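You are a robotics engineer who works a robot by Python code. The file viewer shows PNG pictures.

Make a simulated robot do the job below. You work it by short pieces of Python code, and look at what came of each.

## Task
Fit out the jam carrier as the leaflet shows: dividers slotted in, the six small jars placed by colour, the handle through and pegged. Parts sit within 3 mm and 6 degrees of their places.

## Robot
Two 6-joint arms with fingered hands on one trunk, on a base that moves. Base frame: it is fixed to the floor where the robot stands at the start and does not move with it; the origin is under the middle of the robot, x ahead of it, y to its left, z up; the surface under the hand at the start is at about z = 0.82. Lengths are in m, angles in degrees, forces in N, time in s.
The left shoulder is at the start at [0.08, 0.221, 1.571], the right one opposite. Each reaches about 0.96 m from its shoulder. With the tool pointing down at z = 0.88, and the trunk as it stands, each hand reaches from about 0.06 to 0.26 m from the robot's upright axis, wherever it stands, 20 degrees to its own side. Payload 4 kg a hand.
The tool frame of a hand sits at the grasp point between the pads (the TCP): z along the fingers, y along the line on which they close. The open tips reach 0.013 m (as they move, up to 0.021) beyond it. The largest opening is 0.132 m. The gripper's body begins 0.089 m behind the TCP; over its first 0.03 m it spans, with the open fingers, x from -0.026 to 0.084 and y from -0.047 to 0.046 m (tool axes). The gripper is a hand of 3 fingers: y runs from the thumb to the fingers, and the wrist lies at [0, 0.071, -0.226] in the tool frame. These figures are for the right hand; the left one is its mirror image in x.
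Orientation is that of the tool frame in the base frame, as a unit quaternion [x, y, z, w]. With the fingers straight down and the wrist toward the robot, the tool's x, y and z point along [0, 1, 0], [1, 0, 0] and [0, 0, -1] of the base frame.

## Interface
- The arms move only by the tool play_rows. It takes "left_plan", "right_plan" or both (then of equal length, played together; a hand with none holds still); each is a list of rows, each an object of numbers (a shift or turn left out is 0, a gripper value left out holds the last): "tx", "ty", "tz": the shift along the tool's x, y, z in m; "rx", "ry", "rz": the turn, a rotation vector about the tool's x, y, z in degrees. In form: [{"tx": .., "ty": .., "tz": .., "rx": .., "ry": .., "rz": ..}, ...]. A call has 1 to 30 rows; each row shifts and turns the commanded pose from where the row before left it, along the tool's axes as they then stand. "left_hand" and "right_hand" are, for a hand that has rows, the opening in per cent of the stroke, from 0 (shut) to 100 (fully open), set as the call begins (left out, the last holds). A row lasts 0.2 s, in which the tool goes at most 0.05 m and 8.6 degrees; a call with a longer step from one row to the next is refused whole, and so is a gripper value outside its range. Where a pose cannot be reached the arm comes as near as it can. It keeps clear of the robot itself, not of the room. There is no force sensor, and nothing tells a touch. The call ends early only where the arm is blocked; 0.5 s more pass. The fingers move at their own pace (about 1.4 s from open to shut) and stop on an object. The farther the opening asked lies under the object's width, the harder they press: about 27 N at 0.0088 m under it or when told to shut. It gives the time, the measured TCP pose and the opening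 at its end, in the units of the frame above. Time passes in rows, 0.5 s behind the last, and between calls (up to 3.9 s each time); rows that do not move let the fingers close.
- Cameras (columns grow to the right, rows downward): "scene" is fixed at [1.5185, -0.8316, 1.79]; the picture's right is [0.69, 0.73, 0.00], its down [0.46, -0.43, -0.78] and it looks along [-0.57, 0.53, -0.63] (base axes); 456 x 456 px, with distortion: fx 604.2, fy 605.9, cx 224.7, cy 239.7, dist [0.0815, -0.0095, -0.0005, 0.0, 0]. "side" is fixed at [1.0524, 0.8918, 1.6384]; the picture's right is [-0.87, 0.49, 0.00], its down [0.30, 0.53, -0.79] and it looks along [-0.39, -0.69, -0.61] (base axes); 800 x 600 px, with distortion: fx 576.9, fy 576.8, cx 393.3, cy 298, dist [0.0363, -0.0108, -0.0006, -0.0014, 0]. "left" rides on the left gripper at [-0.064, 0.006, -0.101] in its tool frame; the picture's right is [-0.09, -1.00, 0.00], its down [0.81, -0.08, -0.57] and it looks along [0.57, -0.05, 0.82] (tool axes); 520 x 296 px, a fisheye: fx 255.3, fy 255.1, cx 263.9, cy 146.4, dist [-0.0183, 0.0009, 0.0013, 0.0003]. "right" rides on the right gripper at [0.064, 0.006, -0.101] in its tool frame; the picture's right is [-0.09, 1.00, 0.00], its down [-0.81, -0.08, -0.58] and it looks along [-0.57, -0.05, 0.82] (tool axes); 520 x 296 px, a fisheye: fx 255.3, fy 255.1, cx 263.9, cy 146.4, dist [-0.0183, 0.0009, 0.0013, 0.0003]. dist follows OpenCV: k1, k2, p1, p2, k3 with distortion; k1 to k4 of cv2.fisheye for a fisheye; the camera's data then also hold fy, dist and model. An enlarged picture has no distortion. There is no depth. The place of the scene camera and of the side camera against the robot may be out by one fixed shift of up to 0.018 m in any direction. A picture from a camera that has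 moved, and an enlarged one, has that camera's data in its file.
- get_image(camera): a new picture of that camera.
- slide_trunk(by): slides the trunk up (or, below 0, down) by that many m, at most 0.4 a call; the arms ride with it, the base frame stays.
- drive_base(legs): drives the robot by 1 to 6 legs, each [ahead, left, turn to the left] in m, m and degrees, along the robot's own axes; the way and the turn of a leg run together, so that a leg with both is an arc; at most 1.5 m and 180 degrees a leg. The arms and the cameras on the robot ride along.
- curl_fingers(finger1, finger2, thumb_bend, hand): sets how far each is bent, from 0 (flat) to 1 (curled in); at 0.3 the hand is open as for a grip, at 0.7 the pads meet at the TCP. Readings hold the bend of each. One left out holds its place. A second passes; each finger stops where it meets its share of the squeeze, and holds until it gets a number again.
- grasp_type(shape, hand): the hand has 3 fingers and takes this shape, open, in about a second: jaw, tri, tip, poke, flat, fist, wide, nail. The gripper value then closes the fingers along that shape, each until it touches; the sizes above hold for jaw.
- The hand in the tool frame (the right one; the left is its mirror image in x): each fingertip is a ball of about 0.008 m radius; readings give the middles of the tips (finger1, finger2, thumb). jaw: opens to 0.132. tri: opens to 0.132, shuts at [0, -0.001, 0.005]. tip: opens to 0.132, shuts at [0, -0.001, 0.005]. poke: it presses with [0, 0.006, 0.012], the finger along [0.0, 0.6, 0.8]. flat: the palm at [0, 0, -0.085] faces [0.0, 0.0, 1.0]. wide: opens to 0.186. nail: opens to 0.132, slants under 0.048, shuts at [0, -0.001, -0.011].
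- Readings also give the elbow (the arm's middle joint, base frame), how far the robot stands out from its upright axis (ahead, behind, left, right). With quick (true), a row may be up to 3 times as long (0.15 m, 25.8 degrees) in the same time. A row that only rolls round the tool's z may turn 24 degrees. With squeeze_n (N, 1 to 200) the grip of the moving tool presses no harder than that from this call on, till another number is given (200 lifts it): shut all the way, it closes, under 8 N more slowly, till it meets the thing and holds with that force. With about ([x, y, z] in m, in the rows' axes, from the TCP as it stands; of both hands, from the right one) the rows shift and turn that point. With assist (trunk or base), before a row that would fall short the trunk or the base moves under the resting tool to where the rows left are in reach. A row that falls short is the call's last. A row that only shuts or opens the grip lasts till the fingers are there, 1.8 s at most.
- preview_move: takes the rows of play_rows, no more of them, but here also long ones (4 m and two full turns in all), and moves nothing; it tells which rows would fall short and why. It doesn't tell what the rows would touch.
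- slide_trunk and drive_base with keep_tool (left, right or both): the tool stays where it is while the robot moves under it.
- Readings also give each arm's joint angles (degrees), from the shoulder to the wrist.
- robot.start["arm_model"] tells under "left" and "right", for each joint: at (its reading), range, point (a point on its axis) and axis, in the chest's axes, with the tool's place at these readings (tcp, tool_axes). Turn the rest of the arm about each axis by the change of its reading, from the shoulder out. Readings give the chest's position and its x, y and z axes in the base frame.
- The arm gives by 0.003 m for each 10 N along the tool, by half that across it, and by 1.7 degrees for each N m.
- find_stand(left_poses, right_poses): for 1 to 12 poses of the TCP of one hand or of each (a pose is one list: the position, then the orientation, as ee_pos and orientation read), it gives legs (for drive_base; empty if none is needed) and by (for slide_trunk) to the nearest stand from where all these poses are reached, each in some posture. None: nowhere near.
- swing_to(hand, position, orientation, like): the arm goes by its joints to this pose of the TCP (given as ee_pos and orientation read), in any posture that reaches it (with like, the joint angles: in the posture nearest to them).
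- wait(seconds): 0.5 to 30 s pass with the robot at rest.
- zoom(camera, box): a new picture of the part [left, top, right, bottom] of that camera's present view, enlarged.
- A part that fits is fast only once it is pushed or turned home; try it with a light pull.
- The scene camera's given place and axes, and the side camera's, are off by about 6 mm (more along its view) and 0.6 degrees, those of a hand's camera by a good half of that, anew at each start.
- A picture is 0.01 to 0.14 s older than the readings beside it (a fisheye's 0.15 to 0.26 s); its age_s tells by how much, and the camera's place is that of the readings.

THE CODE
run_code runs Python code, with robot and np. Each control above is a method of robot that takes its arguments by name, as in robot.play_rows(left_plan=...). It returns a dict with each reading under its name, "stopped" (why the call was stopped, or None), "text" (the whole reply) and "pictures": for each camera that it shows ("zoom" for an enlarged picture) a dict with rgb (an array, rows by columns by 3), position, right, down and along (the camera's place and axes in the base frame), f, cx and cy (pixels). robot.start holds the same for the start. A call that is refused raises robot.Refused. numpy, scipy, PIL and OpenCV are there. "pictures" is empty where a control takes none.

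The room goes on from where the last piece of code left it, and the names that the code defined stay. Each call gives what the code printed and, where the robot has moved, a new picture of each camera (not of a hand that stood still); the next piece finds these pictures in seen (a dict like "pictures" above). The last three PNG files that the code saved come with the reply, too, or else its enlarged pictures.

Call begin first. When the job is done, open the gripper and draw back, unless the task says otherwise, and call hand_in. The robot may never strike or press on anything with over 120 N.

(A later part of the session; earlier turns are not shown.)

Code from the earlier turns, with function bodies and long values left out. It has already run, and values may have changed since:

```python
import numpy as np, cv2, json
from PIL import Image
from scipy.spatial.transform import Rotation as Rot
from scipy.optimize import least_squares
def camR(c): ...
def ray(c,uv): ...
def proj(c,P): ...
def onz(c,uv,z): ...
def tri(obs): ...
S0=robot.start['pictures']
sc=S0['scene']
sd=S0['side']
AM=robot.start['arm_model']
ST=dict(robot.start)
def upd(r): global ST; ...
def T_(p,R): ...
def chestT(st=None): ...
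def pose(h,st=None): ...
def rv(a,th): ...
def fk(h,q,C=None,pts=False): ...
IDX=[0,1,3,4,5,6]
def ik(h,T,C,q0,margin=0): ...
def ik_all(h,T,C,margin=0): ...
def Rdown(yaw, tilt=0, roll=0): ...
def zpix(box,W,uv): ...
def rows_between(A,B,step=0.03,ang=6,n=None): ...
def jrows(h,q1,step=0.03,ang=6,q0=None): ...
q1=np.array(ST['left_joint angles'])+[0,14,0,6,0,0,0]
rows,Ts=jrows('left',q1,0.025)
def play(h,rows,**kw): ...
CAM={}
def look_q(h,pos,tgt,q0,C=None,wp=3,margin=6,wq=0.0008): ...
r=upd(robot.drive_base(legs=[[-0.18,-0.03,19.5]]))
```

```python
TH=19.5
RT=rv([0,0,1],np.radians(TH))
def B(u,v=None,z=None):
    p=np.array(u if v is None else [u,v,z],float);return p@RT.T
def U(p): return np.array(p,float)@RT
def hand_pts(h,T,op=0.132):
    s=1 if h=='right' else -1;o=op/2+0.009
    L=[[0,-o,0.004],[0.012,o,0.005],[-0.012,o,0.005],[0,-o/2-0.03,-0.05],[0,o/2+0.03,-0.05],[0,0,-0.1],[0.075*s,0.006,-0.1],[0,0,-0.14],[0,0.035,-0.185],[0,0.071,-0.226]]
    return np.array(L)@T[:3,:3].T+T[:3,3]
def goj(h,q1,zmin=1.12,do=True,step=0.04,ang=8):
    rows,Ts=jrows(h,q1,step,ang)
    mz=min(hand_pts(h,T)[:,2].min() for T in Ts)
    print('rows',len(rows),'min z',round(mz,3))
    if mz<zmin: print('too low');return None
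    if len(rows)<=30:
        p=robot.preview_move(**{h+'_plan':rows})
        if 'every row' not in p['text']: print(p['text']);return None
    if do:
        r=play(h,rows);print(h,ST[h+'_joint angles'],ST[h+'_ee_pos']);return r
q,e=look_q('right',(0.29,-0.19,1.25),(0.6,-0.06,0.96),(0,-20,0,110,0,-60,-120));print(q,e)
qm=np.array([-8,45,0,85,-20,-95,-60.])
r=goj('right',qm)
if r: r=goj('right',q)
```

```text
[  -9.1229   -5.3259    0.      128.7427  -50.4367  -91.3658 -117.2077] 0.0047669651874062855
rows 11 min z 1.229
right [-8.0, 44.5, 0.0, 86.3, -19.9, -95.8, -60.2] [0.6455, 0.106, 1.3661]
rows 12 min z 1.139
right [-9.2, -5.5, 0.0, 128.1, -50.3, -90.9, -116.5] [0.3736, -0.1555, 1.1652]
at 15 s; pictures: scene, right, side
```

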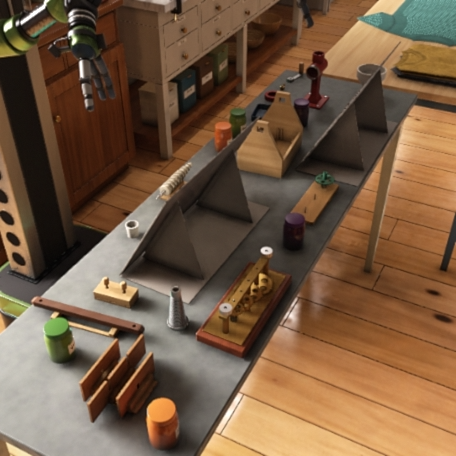

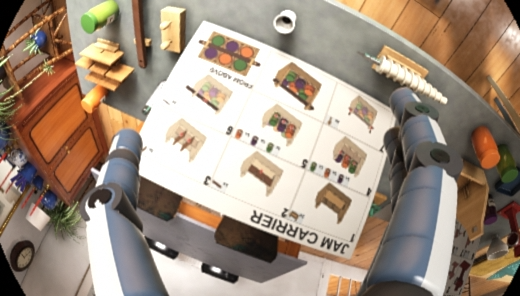

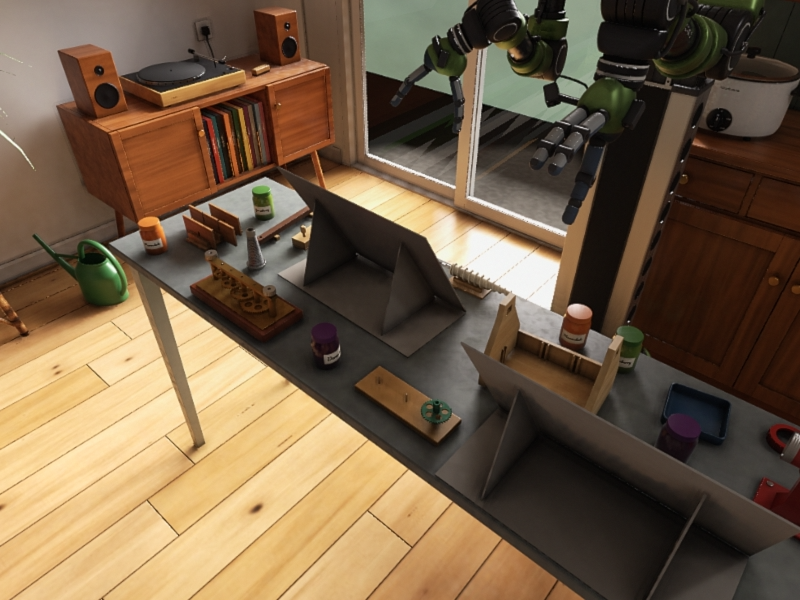

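```python
V1=seen['right']
def zoom(cam,box):
    return robot.zoom(camera=cam,box=[int(round(b)) for b in box])['pictures']['zoom']
d=[ray(V1,p) for p in [(350,258),(131,170),(204,20),(392,105)]]  # TL,TR,BR,BL of page
c0=V1['position']
def f(x):
    P=[c0+x[i]*d[i] for i in range(4)]
    return np.r_[(P[0]-P[1])-(P[3]-P[2]),np.dot(P[0]-P[1],P[0]-P[3]),P[2][2]-0.825,P[3][2]-0.825,P[0][2]-P[1][2]]
x=least_squares(f,[.4]*4);LP=np.array([c0+x.x[i]*d[i] for i in range(4)]);print(LP,U(LP),x.fun)
tiles=[]
for y0 in (10,70,130,190):
    for x0 in (120,215,305):
        tiles.append(zoom('right',[x0,y0,x0+110,y0+75]))
print(tiles[0]['rgb'].shape,tiles[0]['f'])
def ortho(cams,O,ex,ey,W,H):
    gx,gy=np.meshgrid((np.arange(W)+.5)/W,(np.arange(H)+.5)/H)
    P=(np.array(O)+gx[...,None]*np.array(ex)+gy[...,None]*np.array(ey)).reshape(-1,3)
    out=np.zeros((H,W,3),np.uint8);best=np.zeros((H,W))
    for c in cams:
        if c.get('model') is None:
            q=(P-c['position'])@camR(c);uv=np.c_[c['f']*q[:,0]/q[:,2]+c['cx'],c.get('fy',c['f'])*q[:,1]/q[:,2]+c['cy']]
        else: uv=proj(c,P)
        uv=uv.reshape(H,W,2).astype(np.float32);h,w=c['rgb'].shape[:2]
        sc_=np.minimum(np.minimum(uv[...,0],w-1-uv[...,0]),np.minimum(uv[...,1],h-1-uv[...,1]))
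        im=cv2.remap(np.ascontiguousarray(c['rgb']),uv[...,0],uv[...,1],cv2.INTER_CUBIC)
        m=sc_>best;out[m]=im[m];best[m]=sc_[m]
    return out
im=ortho(tiles,LP[0],LP[1]-LP[0],LP[3]-LP[0],1600,1300)
Image.fromarray(im).save('leaf.png')
```

```text
[[ 0.5672  0.158   1.0888]
 [ 0.6931 -0.2225  1.087 ]
 [ 0.5543 -0.2797  0.8247]
 [ 0.4276  0.1017  0.8254]] [[ 0.5875 -0.0404  1.0888]
 [ 0.579  -0.4411  1.087 ]
 [ 0.4292 -0.4487  0.8247]
 [ 0.437  -0.0469  0.8254]] [ 0.001  -0.0008  0.0011  0.0043 -0.0003  0.0004  0.0018]
(520, 520, 3) 883.3
at 15 s; pictures: leaf.png
```

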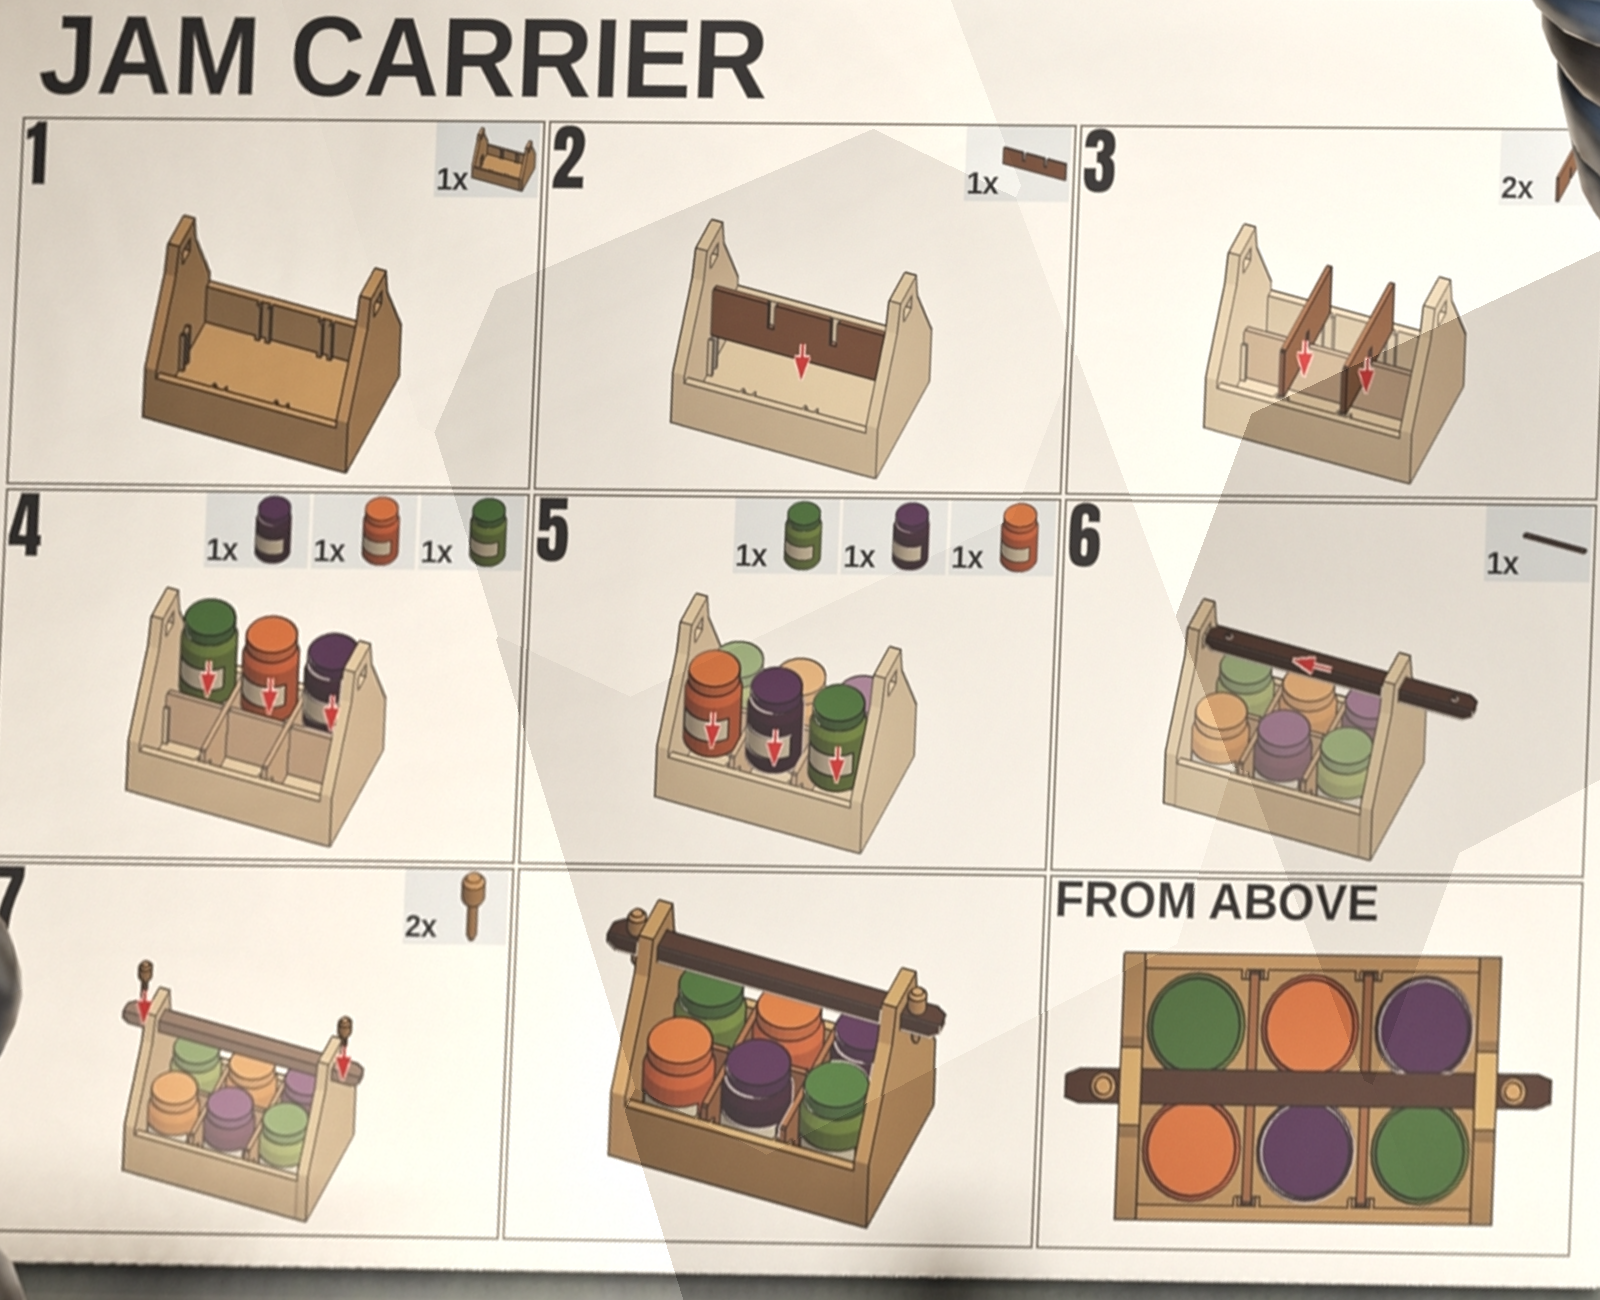

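```python
import time
def lp(a,b): return LP[0]+a*(LP[1]-LP[0])+b*(LP[3]-LP[0])
def zoom_at(cam,c,P,half):
    uv=proj(c,P);return zoom(cam,[uv[0]-half,uv[1]-half,uv[0]+half,uv[1]+half])
z1=zoom_at('right',V1,lp(0.82,0.83),40)
z2=zoom_at('right',V1,lp(0.48,0.82),38)
a=ortho([z1],lp(0.65,0.67),(LP[1]-LP[0])*0.35,(LP[3]-LP[0])*0.3,1000,700)
b=ortho([z2],lp(0.32,0.67),(LP[1]-LP[0])*0.35,(LP[3]-LP[0])*0.3,1000,700)
Image.fromarray(np.vstack([a,b])).save('a.png')
z3=zoom('right',[70,0,200,120])
Image.fromarray(z3['rgb']).rotate(180).resize((900,900)).save('b.png')
```

```text
at 15 s; pictures: a.png, b.png
```

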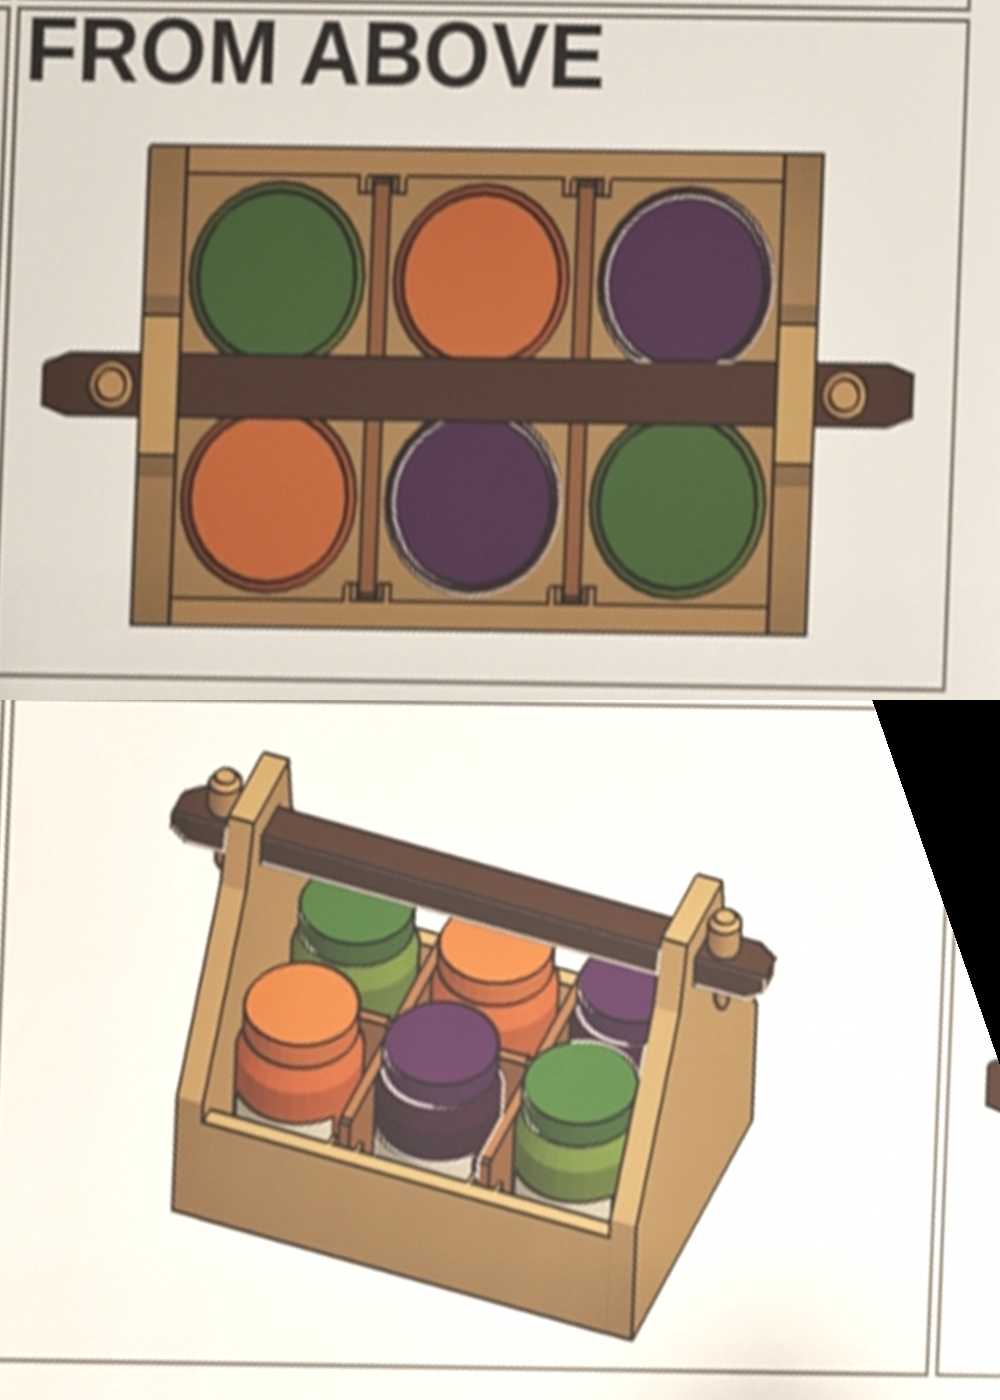

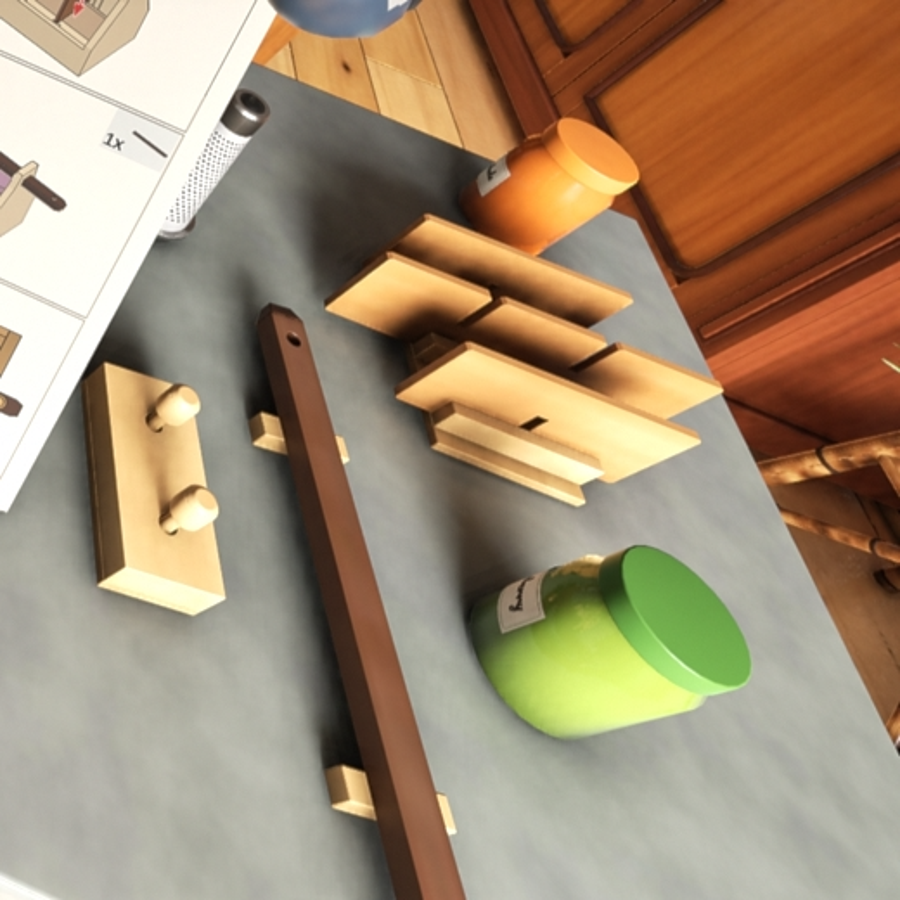

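```python
# ---- clearance model (table frame) ----
OBS={'table':((0.29,-0.96,0.76),(0.83,0.87,0.82)),
     'auger':((0.29,-0.30,0.8),(0.42,0.02,0.90)),
     'carrier':((0.37,0.07,0.8),(0.62,0.36,1.01)),
     'jarsL':((0.32,0.12,0.8),(0.42,0.32,0.92)),
     'purpleL':((0.48,0.39,0.8),(0.57,0.48,0.92)),
     'mill':((0.3,0.52,0.8),(0.62,0.87,1.08)),
     'gears':((0.68,-0.55,0.8),(0.83,-0.24,0.94)),
     'cone':((0.61,-0.57,0.8),(0.68,-0.49,0.94)),
     'purpleM':((0.72,-0.2,0.8),(0.8,-0.12,0.92)),
     'partsR':((0.29,-0.88,0.8),(0.81,-0.48,0.92)),
     'cabinet':((-1.3,-2,0),(-0.65,2,2))}
STANDS={'stand1':(-0.46,-0.03,0.43,0.59,1.095,0.68),'stand2':(0.12,0.68,0.61,0.81,1.15,0.86)}
def d_box(P,lo,hi):
    d=np.maximum(np.maximum(np.array(lo)-P,P-np.array(hi)),0);return np.linalg.norm(d,axis=1)
def d_stand(P,s):
    v0,v1,u0,u1,zt,ub=s;poly=np.array([[u0,0.82],[u1,zt],[ub,0.82]]);p=P[:,[0,2]]
    ds=[];ins=np.ones(len(P),bool)
    for i in range(3):
        a,b=poly[i],poly[(i+1)%3];e=b-a;t=np.clip((p-a)@e/(e@e),0,1);ds.append(np.linalg.norm(p-a-t[:,None]*e,axis=1))
        ins&=(e[0]*(p[:,1]-a[1])-e[1]*(p[:,0]-a[0]))<=0
    d=np.where(ins,0,np.min(ds,axis=0));dv=np.maximum(np.maximum(v0-P[:,1],P[:,1]-v1),0)
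    return np.hypot(d,dv)
def spheres(h,q,C,op=0.132,fingers=True):
    T,P=fk(h,q,C,True);s=1 if h=='right' else -1;o=op/2+0.009
    S=[(P[1]+(P[3]-P[1])*t,0.075) for t in(0.5,0.75,1)]+[(P[4]+(P[5]-P[4])*t,0.06) for t in(0,0.33,0.66,1)]
    L=[([0,0.035,-0.185],0.05),([0,0,-0.125],0.05),([0.066*s,0.006,-0.105],0.028)]
    if fingers:
        m=max(o,0.045)
        L+=[([0,-o,0.004],0.009),([0.012,o,0.005],0.009),([-0.012,o,0.005],0.009),([0,-(m+o)/2,-0.025],0.014),([0.012,(m+o)/2,-0.025],0.014),([-0.012,(m+o)/2,-0.025],0.014),([0,-(m+0.035)/2,-0.06],0.016),([0.012,(m+0.035)/2,-0.06],0.016),([-0.012,(m+0.035)/2,-0.06],0.016)]
    S+=[(T[:3,:3]@p+T[:3,3],r) for p,r in L]
    return np.array([a for a,b in S]),np.array([b for a,b in S])
def clear(h,q,C=None,op=0.132,skip=(),fingers=True):
    C=chestT() if C is None else C
    P,r=spheres(h,q,C,op,fingers);Pu=U(P);best=(9,None)
    for n,(lo,hi) in OBS.items():
        if n in skip: continue
        d=(d_box(Pu,lo,hi)-r);i=d.argmin()
        if d[i]<best[0]: best=(d[i],n,i)
    for n,s in STANDS.items():
        if n in skip: continue
        d=d_stand(Pu,s)-r;i=d.argmin()
        if d[i]<best[0]: best=(d[i],n,i)
    o='left' if h=='right' else 'right'
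    P2,r2=spheres(o,ST[o+'_joint angles'],C)
    d=(np.linalg.norm(P[:,None]-P2[None],axis=2)-r[:,None]-r2[None]).min()
    if d<best[0]: best=(d,'other arm',-1)
    return best
def goj(h,q1,need=0.04,do=True,step=0.04,ang=8,skip=(),op=None,quiet=False):
    q0=np.array(ST[h+'_joint angles']);q1=np.array(q1,float);op=ST[h+'_opening'] if op is None else op
    rows,Ts=jrows(h,q1,step,ang)
    b=min((clear(h,q0+(q1-q0)*t,op=op,skip=skip) for t in np.linspace(0,1,25)[1:]),key=lambda x:x[0])
    if not quiet: print('rows',len(rows),'clear',b)
    if b[0]<need: print('too near',b);return None
    p=robot.preview_move(**{h+'_plan':rows[:30]})
    if 'every row' not in p['text']: print(p['text']);return None
    if do:
        r=play(h,rows)
        if not quiet: print(h,ST[h+'_joint angles'],U(ST[h+'_ee_pos']))
        return r
    return True
print('stand2',U(tri([(sc,(379,72)),(sd,(800,517))])[0]),U(onz(sc,(301,163),0.82)),U(onz(sc,(360,186),0.82)),U(onz(sd,(436,473),0.82)),U(onz(sd,(462,343),1.09)),U(onz(sd,(800,520),1.09)))
for a in [(333,125),(340,117),(326,130)]: print(tri([(sc,a),(sd,(462,343))]))
ctr=lp(0.5,0.5)
CAND=[]
for pos,j7 in [((0.2,-0.25,1.22),-120),((0.28,-0.1,1.22),-140),((0.25,-0.42,1.22),-100),((0.36,-0.25,1.3),-110),((0.22,-0.3,1.15),-150),((0.22,-0.3,1.25),-70),((0.3,-0.45,1.28),-130),((0.3,-0.05,1.3),-90),((0.27,-0.25,1.18),-100)]:
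    q,e=look_q('right',B(pos),ctr,(0,-5,0,120,-50,-80,j7),wq=0.002);F=fk('right',q,chestT())@CAM['right']
    print(np.round(q),round(e,3),U(F[:3,3]),U(F[:3,0]),clear('right',q));CAND.append(q)
```

```text
stand2 [0.7219 0.5853 1.0054] [0.6412 0.2115 0.82  ] [0.8368 0.1719 0.82  ] [0.8052 0.158  0.82  ] [0.771  0.1625 1.09  ] [0.7612 0.5811 1.09  ]
(array([0.6499, 0.3665, 1.0255]), array([0.0183, 0.0183]))
(array([0.6601, 0.3817, 1.0448]), array([0.0157, 0.0157]))
(array([0.6393, 0.3535, 1.0111]), array([0.0178, 0.0178]))
[ -15.   -8.    0.  124.  -56.  -89. -111.] 0.01 [ 0.2014 -0.253   1.2204] [-0.3024  0.8995 -0.3153] (np.float64(0.20226853265073308), 'auger', np.int64(11))
[ -39.    0.    0.   92.  -91.  -70. -142.] 0.027 [ 0.2814 -0.1052  1.2259] [-0.7974 -0.1271 -0.59  ] (np.float64(0.13902975019813524), 'other arm', -1)
[  21.    5.    0.  117.  -11.  -90. -137.] 0.031 [ 0.2496 -0.4113  1.2197] [-0.3892  0.9056  0.1688] (np.float64(0.19998306219632772), 'partsR', np.int64(10))
[ -12.   18.    0.  101.  -53.  -92. -145.] 0.019 [ 0.3555 -0.2511  1.2967] [-0.6373  0.7195 -0.276 ] (np.float64(0.1625488684399558), 'stand1', np.int64(10))
[  -2.  -11.    0.  118.  -43.  -69. -108.] 0.023 [ 0.2227 -0.3033  1.1554] [-0.349   0.9123 -0.2145] (np.float64(0.14847695528053378), 'auger', np.int64(11))
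[   1.    0.    0.  125.  -37. -100. -116.] 0.023 [ 0.2186 -0.296   1.2447] [-0.1606  0.987   0.0052] (np.float64(0.24167357801325962), 'auger', np.int64(11))
[  21.   15.    0.  113.  -11.  -94. -154.] 0.026 [ 0.2986 -0.443   1.2793] [-0.5898  0.8022  0.0932] (np.float64(0.19238813560730694), 'stand1', np.int64(10))
[ -37.   24.    0.   83.  -86. -109. -129.] 0.032 [ 0.2969 -0.0586  1.298 ] [-0.4655  0.6288 -0.6228] (np.float64(0.028180496983101877), 'other arm', -1)
[ -11.    2.    0.  108.  -51.  -87. -105.] 0.009 [ 0.2683 -0.2518  1.1792] [-0.2486  0.9403 -0.2326] (np.float64(0.16049053302809924), 'auger', np.int64(11))
at 15 s; pictures: none, as the robot has not moved
```

```python
STANDS['stand2']=(0.13,0.66,0.61,0.79,1.12,0.86)
def snap(h,settle=True):
    if settle: upd(robot.wait(seconds=0.6))
    r=robot.get_image(camera=h);upd({k:v for k,v in r.items()});c=r['pictures'][h];c['tool']=pose(h) if h in('left','right') else None;c['cam']=h
    return c
def zsnap(c,P,half):
    uv=proj(c,P);H,W=c['rgb'].shape[:2]
    b=[max(0,uv[0]-half),max(0,uv[1]-half),min(W,uv[0]+half),min(H,uv[1]+half)]
    if b[2]-b[0]<12 or b[3]-b[1]<12: return None
    z=zoom(c['cam'],b);z['parent']=c;return z
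def calview(h,lpf):
    c=snap(h);zs=[zsnap(c,lpf(a,b),70) for a in(0.27,0.73) for b in(0.3,0.72)]
    return c,[z for z in zs if z is not None]
CALR=[calview('right',lp)]
extra=[(-5,-30,0,130,10,-20,-150),(0,-25,0,128,-30,-30,-60)]
for k in (0,4,8,1,3,6,2,5):
    r=goj('right',CAND[k],quiet=True)
    if r: CALR.append(calview('right',lp));print(k,ST['right_joint angles'])
c=CALR[-1][0];print(np.linalg.inv(c['tool'])@T_(c['position'],camR(c)))
for c,zs in CALR: print((np.linalg.inv(c['tool'])@T_(c['position'],camR(c)))[:3,3],len(zs), zs[0]['position']-c['position'])
Image.fromarray(np.vstack([np.hstack([CALR[i*3+j][0]['rgb'] for j in range(3)]) for i in range(len(CALR)//3)])).save('a.png')
```

```text
0 [-14.7, -8.4, 0.0, 124.1, -55.9, -88.8, -110.6]
4 [-2.8, -11.4, 0.0, 118.7, -43.0, -69.9, -107.6]
8 [-10.5, 1.9, 0.0, 107.9, -50.9, -87.3, -105.5]
1 [-38.7, 0.4, 0.0, 92.2, -91.7, -70.3, -141.8]
3 [-12.2, 18.5, 0.0, 100.8, -52.4, -92.3, -144.7]
6 [20.5, 15.3, 0.0, 113.1, -11.3, -94.1, -153.6]
2 [21.4, 5.3, 0.0, 116.4, -11.2, -89.7, -137.1]
5 [0.8, 0.2, 0.0, 125.2, -36.9, -100.0, -116.2]
[[-0.0914 -0.8142 -0.5732  0.064 ]
 [ 0.9958 -0.0745 -0.0532  0.0055]
 [ 0.0005 -0.5756  0.8177 -0.1018]
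 [ 0.      0.      0.      1.    ]]
[ 0.0637  0.0053 -0.1027] 4 [0. 0. 0.]
[ 0.0643  0.0061 -0.1017] 4 [0. 0. 0.]
[ 0.0653  0.0056 -0.1014] 4 [0. 0. 0.]
[ 0.0642  0.007  -0.1008] 4 [0. 0. 0.]
[ 0.0648  0.0049 -0.1008] 4 [0. 0. 0.]
[ 0.0656  0.0064 -0.1012] 4 [0. 0. 0.]
[ 0.063   0.0063 -0.1011] 4 [0. 0. 0.]
[ 0.064   0.0054 -0.1015] 4 [0. 0. 0.]
[ 0.064   0.0055 -0.1018] 4 [0. 0. 0.]
at 32 s; pictures: scene, right, side, a.png
```

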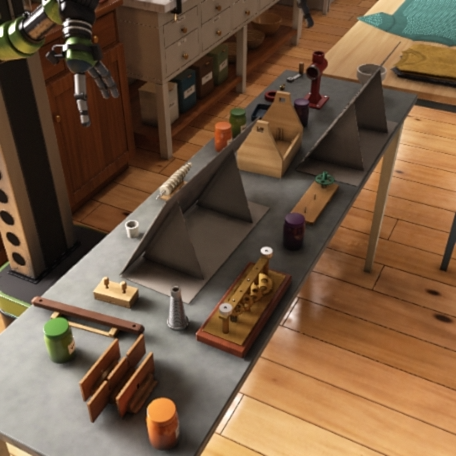

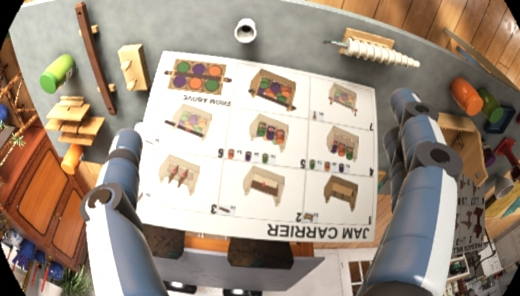

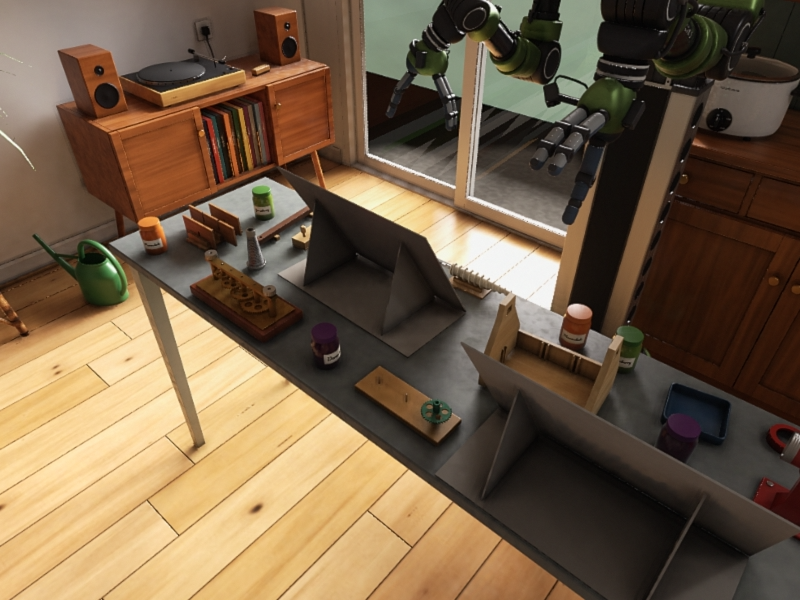

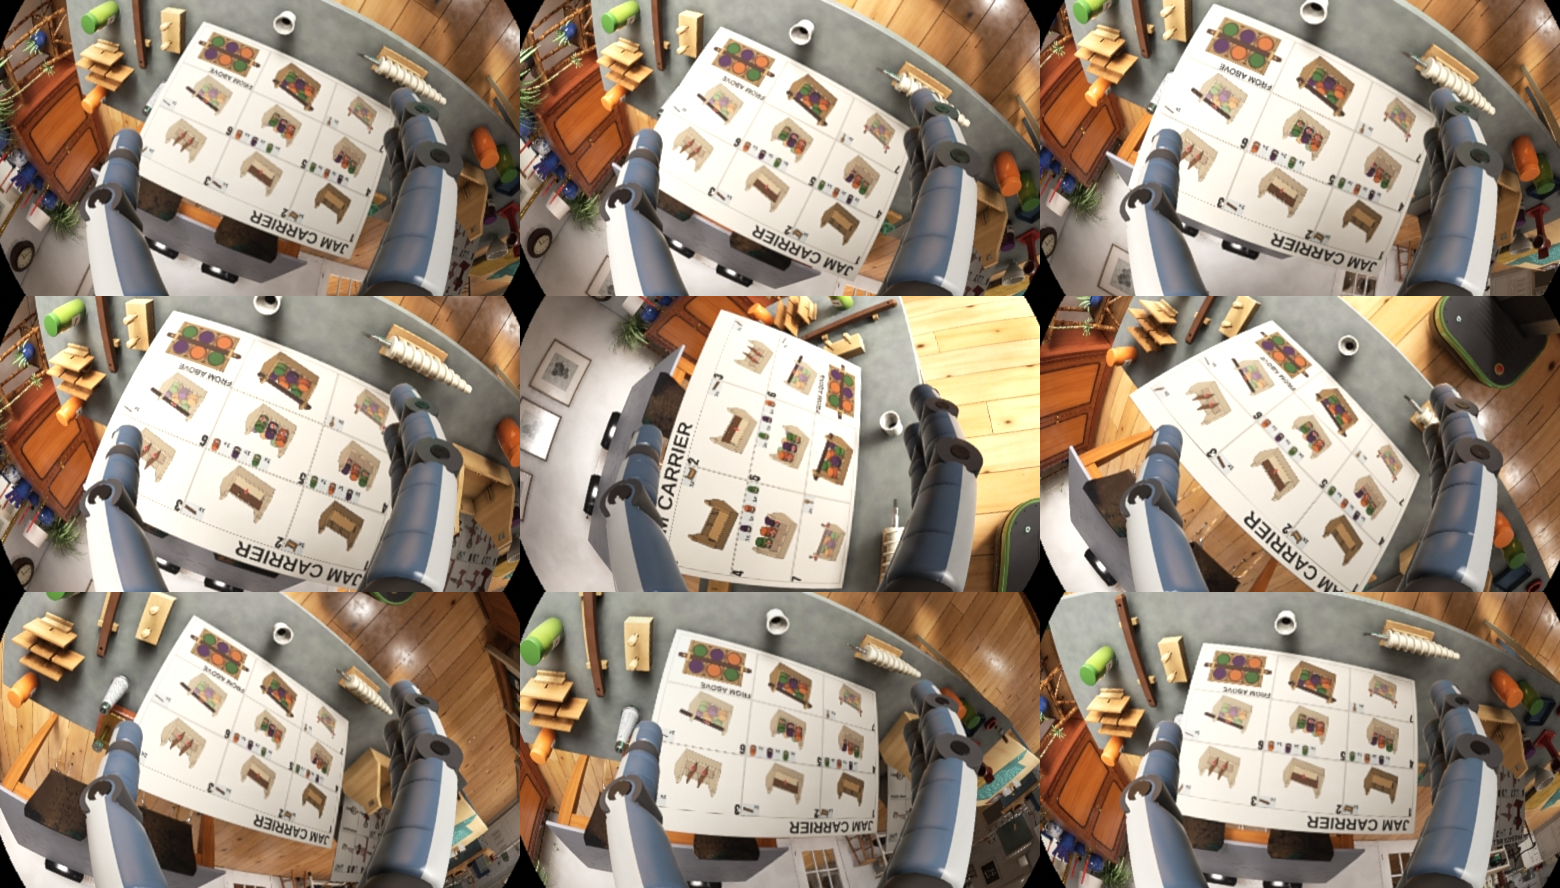

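```python
def look2(h,pos,tgt,upv,q0,C=None,margin=6):
    # camera at pos, looking at tgt, picture's "down" as near to upv as possible
    C=chestT() if C is None else C
    z=np.array(tgt,float)-pos;z/=np.linalg.norm(z);y=np.array(upv,float)-z*np.dot(upv,z);y/=np.linalg.norm(y)
    T=T_(pos,np.array([np.cross(y,z),y,z]).T)@np.linalg.inv(CAM[h])
    return T
for pos,dn in [((0.28,-0.25,1.22),(0,1,0)),((0.28,-0.25,1.22),(0,-1,0)),((0.3,-0.4,1.2),(0.3,-1,0.3)),((0.3,-0.3,1.22),(-1,0,-1)),((0.3,-0.3,1.22),(-1,1,-1)),((0.3,-0.3,1.22),(-1,-1,-1)),((0.36,-0.25,1.14),(1,0,1))]:
    T=look2('right',B(pos),ctr,B(dn),None)
    print(pos,dn,[(np.round(q).astype(int).tolist(),round(clear('right',q)[0],2)) for q in ik_all('right',T,chestT(),3)])
```

```text
(0.28, -0.25, 1.22) (0, 1, 0) [([-17, -14, 0, 113, 108, 42, 42], np.float64(0.17)), ([-17, -13, 0, 113, -72, -42, -138], np.float64(0.17))]
(0.28, -0.25, 1.22) (0, -1, 0) []
(0.3, -0.4, 1.2) (0.3, -1, 0.3) []
(0.3, -0.3, 1.22) (-1, 0, -1) [([31, -10, 0, 103, 78, -81, 17], np.float64(0.18)), ([31, -10, 0, 103, -102, 81, -163], np.float64(0.18))]
(0.3, -0.3, 1.22) (-1, 1, -1) [([18, -18, 0, 110, 84, -43, 38], np.float64(0.18)), ([18, -18, 0, 110, -96, 43, -142], np.float64(0.18))]
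(0.3, -0.3, 1.22) (-1, -1, -1) [([34, 1, 0, 97, 64, -107, -4], np.float64(0.16))]
(0.36, -0.25, 1.14) (1, 0, 1) [([-4, 20, 0, 80, -39, -94, -96], np.float64(0.09)), ([-4, 20, 0, 80, 141, 94, 84], np.float64(0.09))]
at 32 s; pictures: none, as the robot has not moved
```

```python
for q in [(-4,20,0,80,-39,-94,-96),(-17,-13,0,113,-72,-42,-138),(0,0,0,105,0,-60,-50),(18,-18,0,110,84,-43,38),(31,-10,0,103,78,-81,17),(34,1,0,97,64,-107,-4)]:
    r=goj('right',q,quiet=True)
    if not r: break
    if q[1]!=0: CALR.append(calview('right',lp))
    print(ST['right_joint angles'])
def match_views(CAL,LPq,W=1000,H=780):
    O,ex,ey=LPq[0],LPq[1]-LPq[0],LPq[3]-LPq[0]
    def prep(zs):
        g=cv2.cvtColor(ortho(zs,O,ex,ey,W,H),cv2.COLOR_RGB2GRAY).astype(np.float32)
        return cv2.GaussianBlur(g,(0,0),1.2)
    G=[prep(zs) for c,zs in CAL];ref=G[0]
    pts=cv2.goodFeaturesToTrack(ref,220,0.02,22,blockSize=9).reshape(-1,2).astype(int)
    r_=16;s_=34;obs=[]
    for j,(x,y) in enumerate(pts):
        if min(x,y,W-x,H-y)<r_+2: continue
        t=ref[y-r_:y+r_+1,x-r_:x+r_+1]
        for i,g in enumerate(G):
            gp=cv2.copyMakeBorder(g,60,60,60,60,cv2.BORDER_CONSTANT,value=0)
            m=cv2.matchTemplate(gp[y+60-r_-s_:y+60+r_+s_+1,x+60-r_-s_:x+60+r_+s_+1],t,cv2.TM_CCOEFF_NORMED)
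            _,mx,_,(a,b)=cv2.minMaxLoc(m)
            if mx<0.9 or min(a,b)<1 or max(a,b)>2*s_-1: continue
            da=0.5*(m[b,a-1]-m[b,a+1])/(m[b,a-1]-2*mx+m[b,a+1]);db=0.5*(m[b-1,a]-m[b+1,a])/(m[b-1,a]-2*mx+m[b+1,a])
            P=O+(x+a-s_+da+.5)/W*ex+(y+b-s_+db+.5)/H*ey;c=CAL[i][0];d=(P-c['position'])@camR(c)
            obs.append((i,j,d/np.linalg.norm(d)))
    P0=np.array([O+(x+.5)/W*ex+(y+.5)/H*ey for x,y in pts])
    return obs,P0
obs,P0=match_views(CALR,LP);print(len(obs),np.bincount([o[0] for o in obs]))
def se3(x): return T_(x[:3],Rot.from_rotvec(x[3:]).as_matrix())
def log3(T): return np.r_[T[:3,3],Rot.from_matrix(T[:3,:3]).as_rotvec()]
from scipy.sparse import lil_matrix
def ba(CAL,obs,P0,G):
    n=len(CAL);I=np.array([o[0] for o in obs]);J=np.array([o[1] for o in obs]);D=np.array([o[2] for o in obs])
    cnt=np.bincount(J,minlength=len(P0));k=cnt[J]>=4;I,J,D=I[k],J[k],D[k];uj,J=np.unique(J,return_inverse=True);P0=P0[uj];m=len(P0)
    def f(x):
        Dl=se3(x[:6]);Ts=np.array([G[i]@Dl@se3(x[6+6*i:12+6*i]) for i in range(n)]);P=P0+x[6+6*n:].reshape(-1,3)
        q=np.einsum('ni,nij->nj',P[J]-Ts[I,:3,3],Ts[I,:3,:3]);q/=np.linalg.norm(q,axis=1)[:,None]
        return np.r_[((q-D)/0.0004).ravel(),(x[6:6+6*n].reshape(-1,6)/np.array([.0006]*3+[.0015]*3)).ravel(),x[:6]/np.array([.004]*3+[.008]*3)]
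    S=lil_matrix((3*len(I)+6*n+6,6+6*n+3*m),dtype=int)
    for a,(i,j) in enumerate(zip(I,J)):
        S[3*a:3*a+3,:6]=1;S[3*a:3*a+3,6+6*i:12+6*i]=1;S[3*a:3*a+3,6+6*n+3*j:9+6*n+3*j]=1
    for a in range(6*n): S[3*len(I)+a,6+a]=1
    for a in range(6): S[3*len(I)+6*n+a,a]=1
    from scipy.optimize._numdiff import approx_derivative,group_columns
    S=S.tocsr();grp=group_columns(S);x=np.zeros(6+6*n+3*m);w=np.ones(S.shape[0])
    for it in range(10):
        r=f(x);e=np.linalg.norm(r[:3*len(I)].reshape(-1,3),axis=1)
        if it>1: w[:3*len(I)]=np.repeat(1/np.sqrt(1+(e/2)**2),3)
        Jm=approx_derivative(f,x,method='2-point',abs_step=1e-7,sparsity=(S,grp)).multiply(w[:,None]).tocsr()
        Hh=(Jm.T@Jm).toarray();x=x-np.linalg.solve(Hh+1e-3*np.eye(len(x)),Jm.T@(r*w))
    sdv=np.sqrt(np.diag(np.linalg.inv(Hh))[:6])
    pv=x[6:6+6*n].reshape(-1,6)
    print('median err mrad',np.median(e)*0.4,'delta mm',x[:3]*1e3,'deg',np.degrees(x[3:6]),'sd',sdv[:3]*1e3,np.degrees(sdv[3:]))
    print('per-view rms mm',pv[:,:3].std(0)*1e3,'deg',np.degrees(pv[:,3:].std(0)))
    return x,P0+x[6+6*n:].reshape(-1,3),pv
x1,PL,pv1=ba(CALR,obs,P0,[T_(c['position'],Rot.from_matrix(camR(c)).as_matrix()) for c,z in CALR])
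CM=np.array([log3(np.linalg.inv(CAM['right'])@np.linalg.inv(c['tool'])@T_(c['position'],Rot.from_matrix(camR(c)).as_matrix())) for c,z in CALR]);print(CM.mean(0),CM.std(0))
CAM['right']=CAM['right']@se3(CM.mean(0));CAM['right'][:3,:3]=Rot.from_matrix(CAM['right'][:3,:3]).as_matrix()
x2,PL2,pv2=ba(CALR,obs,P0,[c['tool']@CAM['right'] for c,z in CALR])
```

```text
[-3.7, 19.6, 0.0, 80.6, -38.9, -94.1, -96.4]
[-17.6, -12.7, 0.0, 112.2, -73.2, -42.6, -136.8]
[0.1, 0.2, 0.0, 105.0, 0.5, -60.4, -50.5]
[18.2, -17.9, 0.0, 109.6, 84.6, -43.2, 37.0]
[30.8, -10.1, 0.0, 103.3, 78.1, -80.7, 17.8]
[34.0, 0.8, 0.0, 97.5, 63.9, -107.1, -4.0]
2654 [204 201 195 187 191 198 199 200 197 122 199 180 192 189]
median err mrad 0.11981429256095105 delta mm [ 1.6909 -1.2944  1.1762] deg [-0.1158 -0.1455 -0.2847] sd [0.1929 0.1927 1.3581] [0.0274 0.0272 0.079 ]
per-view rms mm [0.6108 0.6991 0.5862] deg [0.067  0.0371 0.0615]
[-0.0009  0.0002 -0.0003 -0.0008  0.0017  0.0006] [0.0007 0.0008 0.0008 0.0014 0.0012 0.0012]
median err mrad 0.11975373483331644 delta mm [ 1.8053 -1.4234  0.4044] deg [-0.1172 -0.1831 -0.2909] sd [0.193  0.1927 1.3584] [0.0274 0.0272 0.0788]
per-view rms mm [0.4794 0.454  0.5724] deg [0.0339 0.0325 0.0572]
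at 52 s; pictures: scene, right, side, 150_zoom.png, 151_zoom.png, 152_zoom.png
```

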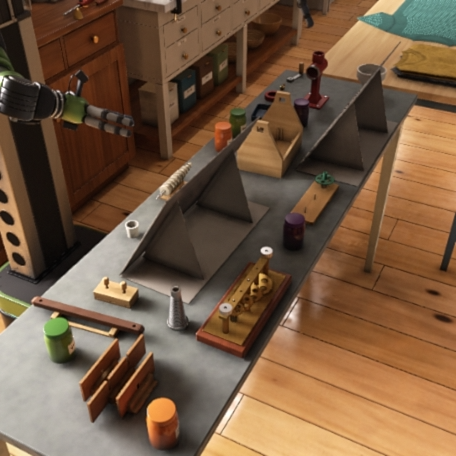

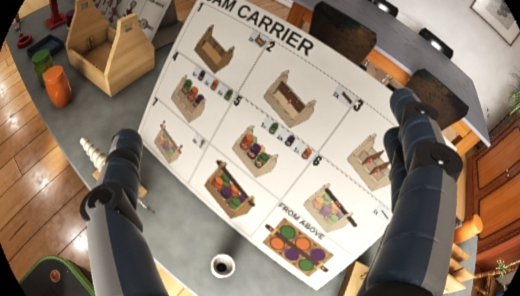

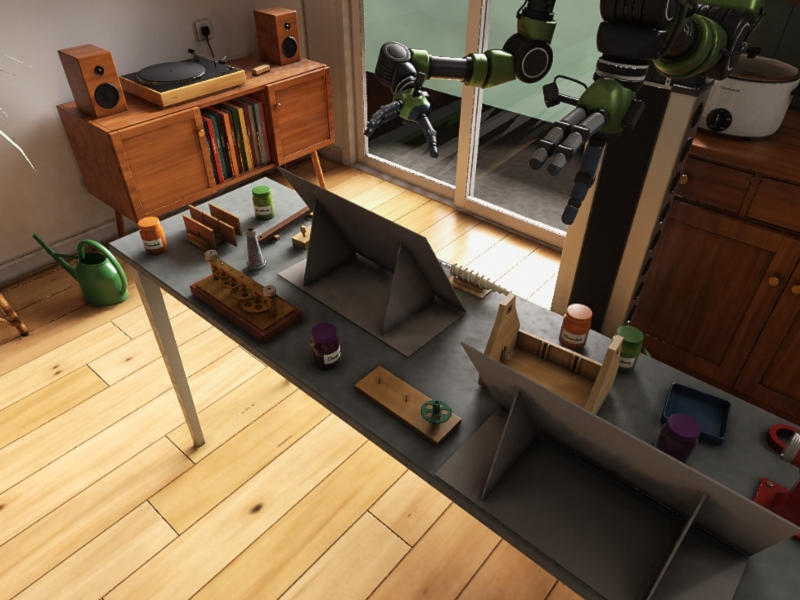

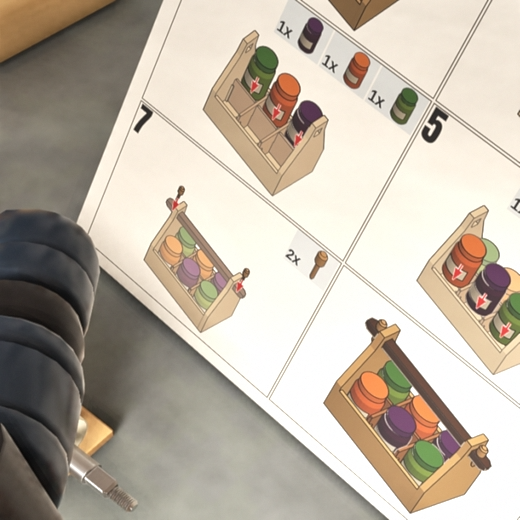

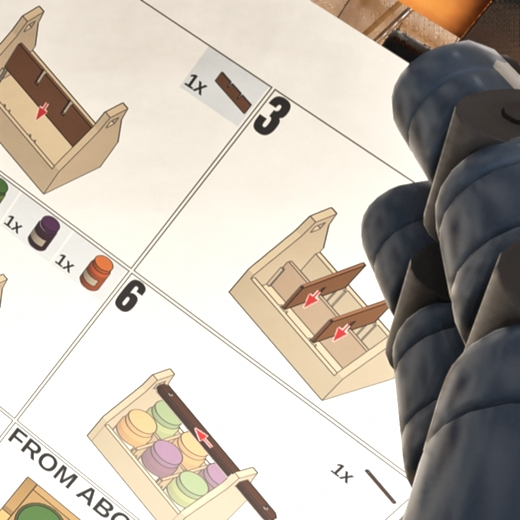

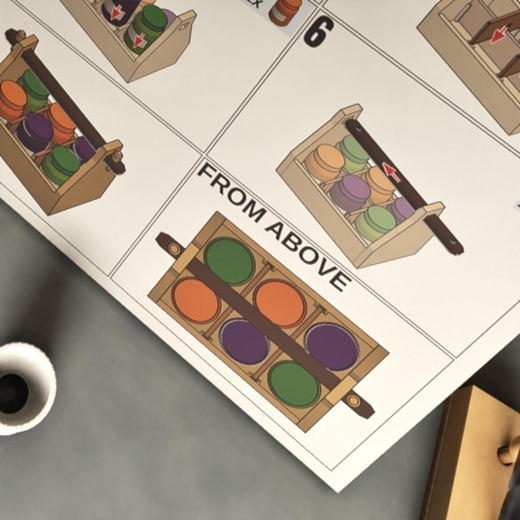

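```python
DEL={'right':se3((x1[:6]+x2[:6])/2),'left':np.eye(4),'scene':np.eye(4),'side':np.eye(4)}
def camT(c): return T_(c['position'],Rot.from_matrix(camR(c)).as_matrix())
def setT(c,T):
    d=dict(c);d['position']=T[:3,3].copy();d['right']=T[:3,0].copy();d['down']=T[:3,1].copy();d['along']=T[:3,2].copy();return d
def fix(c):
    p=c.get('parent',c);h=p['cam'];G=camT(p)
    if p.get('tool') is not None:
        A=G@se3(0.55*log3(np.linalg.inv(G)@p['tool']@CAM[h]))
    else: A=G
    N=p['T_over'] if 'T_over' in p else A@DEL[h]
    d=setT(c,N@np.linalg.inv(G)@camT(c));d['toolf']=N@np.linalg.inv(CAM[h]@DEL[h]) if h in CAM else None;d['raw']=c
    return d
def show(ims,name='a.png',cols=None):
    ims=[np.ascontiguousarray(i) for i in ims];cols=cols or len(ims);H=max(i.shape[0] for i in ims);W=max(i.shape[1] for i in ims)
    rows=(len(ims)+cols-1)//cols;o=np.zeros((rows*H,cols*W,3),np.uint8)
    for k,i in enumerate(ims): o[k//cols*H:k//cols*H+i.shape[0],k%cols*W:k%cols*W+i.shape[1]]=i
    Image.fromarray(o).save(name)
def big(c,s=2,gamma=1.0):
    im=cv2.resize(c['rgb'],None,fx=s,fy=s,interpolation=cv2.INTER_CUBIC)
    if gamma!=1: im=(255*(im/255.)**gamma).astype(np.uint8)
    return im
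def dline(im,c,P,s=2,col=(0,255,255),closed=False,n=8):
    P=np.array(P,float)
    if closed: P=np.vstack([P,P[:1]])
    Q=np.vstack([P[i]+(P[i+1]-P[i])*np.linspace(0,1,n)[:,None] for i in range(len(P)-1)])
    uv=(proj(c,Q)+.5)*s-.5
    cv2.polylines(im,[np.round(uv*16).astype(np.int32)],False,col,1,cv2.LINE_AA,4)
def circ(Pc,r,nrm=(0,0,1),n=48):
    nrm=np.array(nrm,float);nrm/=np.linalg.norm(nrm);a=np.cross(nrm,[1,0,0] if abs(nrm[0])<.9 else [0,1,0]);a/=np.linalg.norm(a);b=np.cross(nrm,a);t=np.linspace(0,2*np.pi,n+1)
    return np.array(Pc)+r*(np.cos(t)[:,None]*a+np.sin(t)[:,None]*b)
c=snap('right');cf=fix(c);ims=[]
tips=np.array(ST['right_fingertips'])
for t in (tips[2],(tips[0]+tips[1])/2):
    z=fix(zsnap(c,(c['tool']@np.r_[t,1])[:3],45));im=big(z,1.5,0.7)
    for tt in tips:
        P=(z['toolf']@np.r_[tt,1])[:3];dline(im,z,circ(P,0.008,P-z['position']),1.5,n=2)
    ims.append(im)
show(ims)
```

```text
at 53 s; pictures: scene, side, a.png
```

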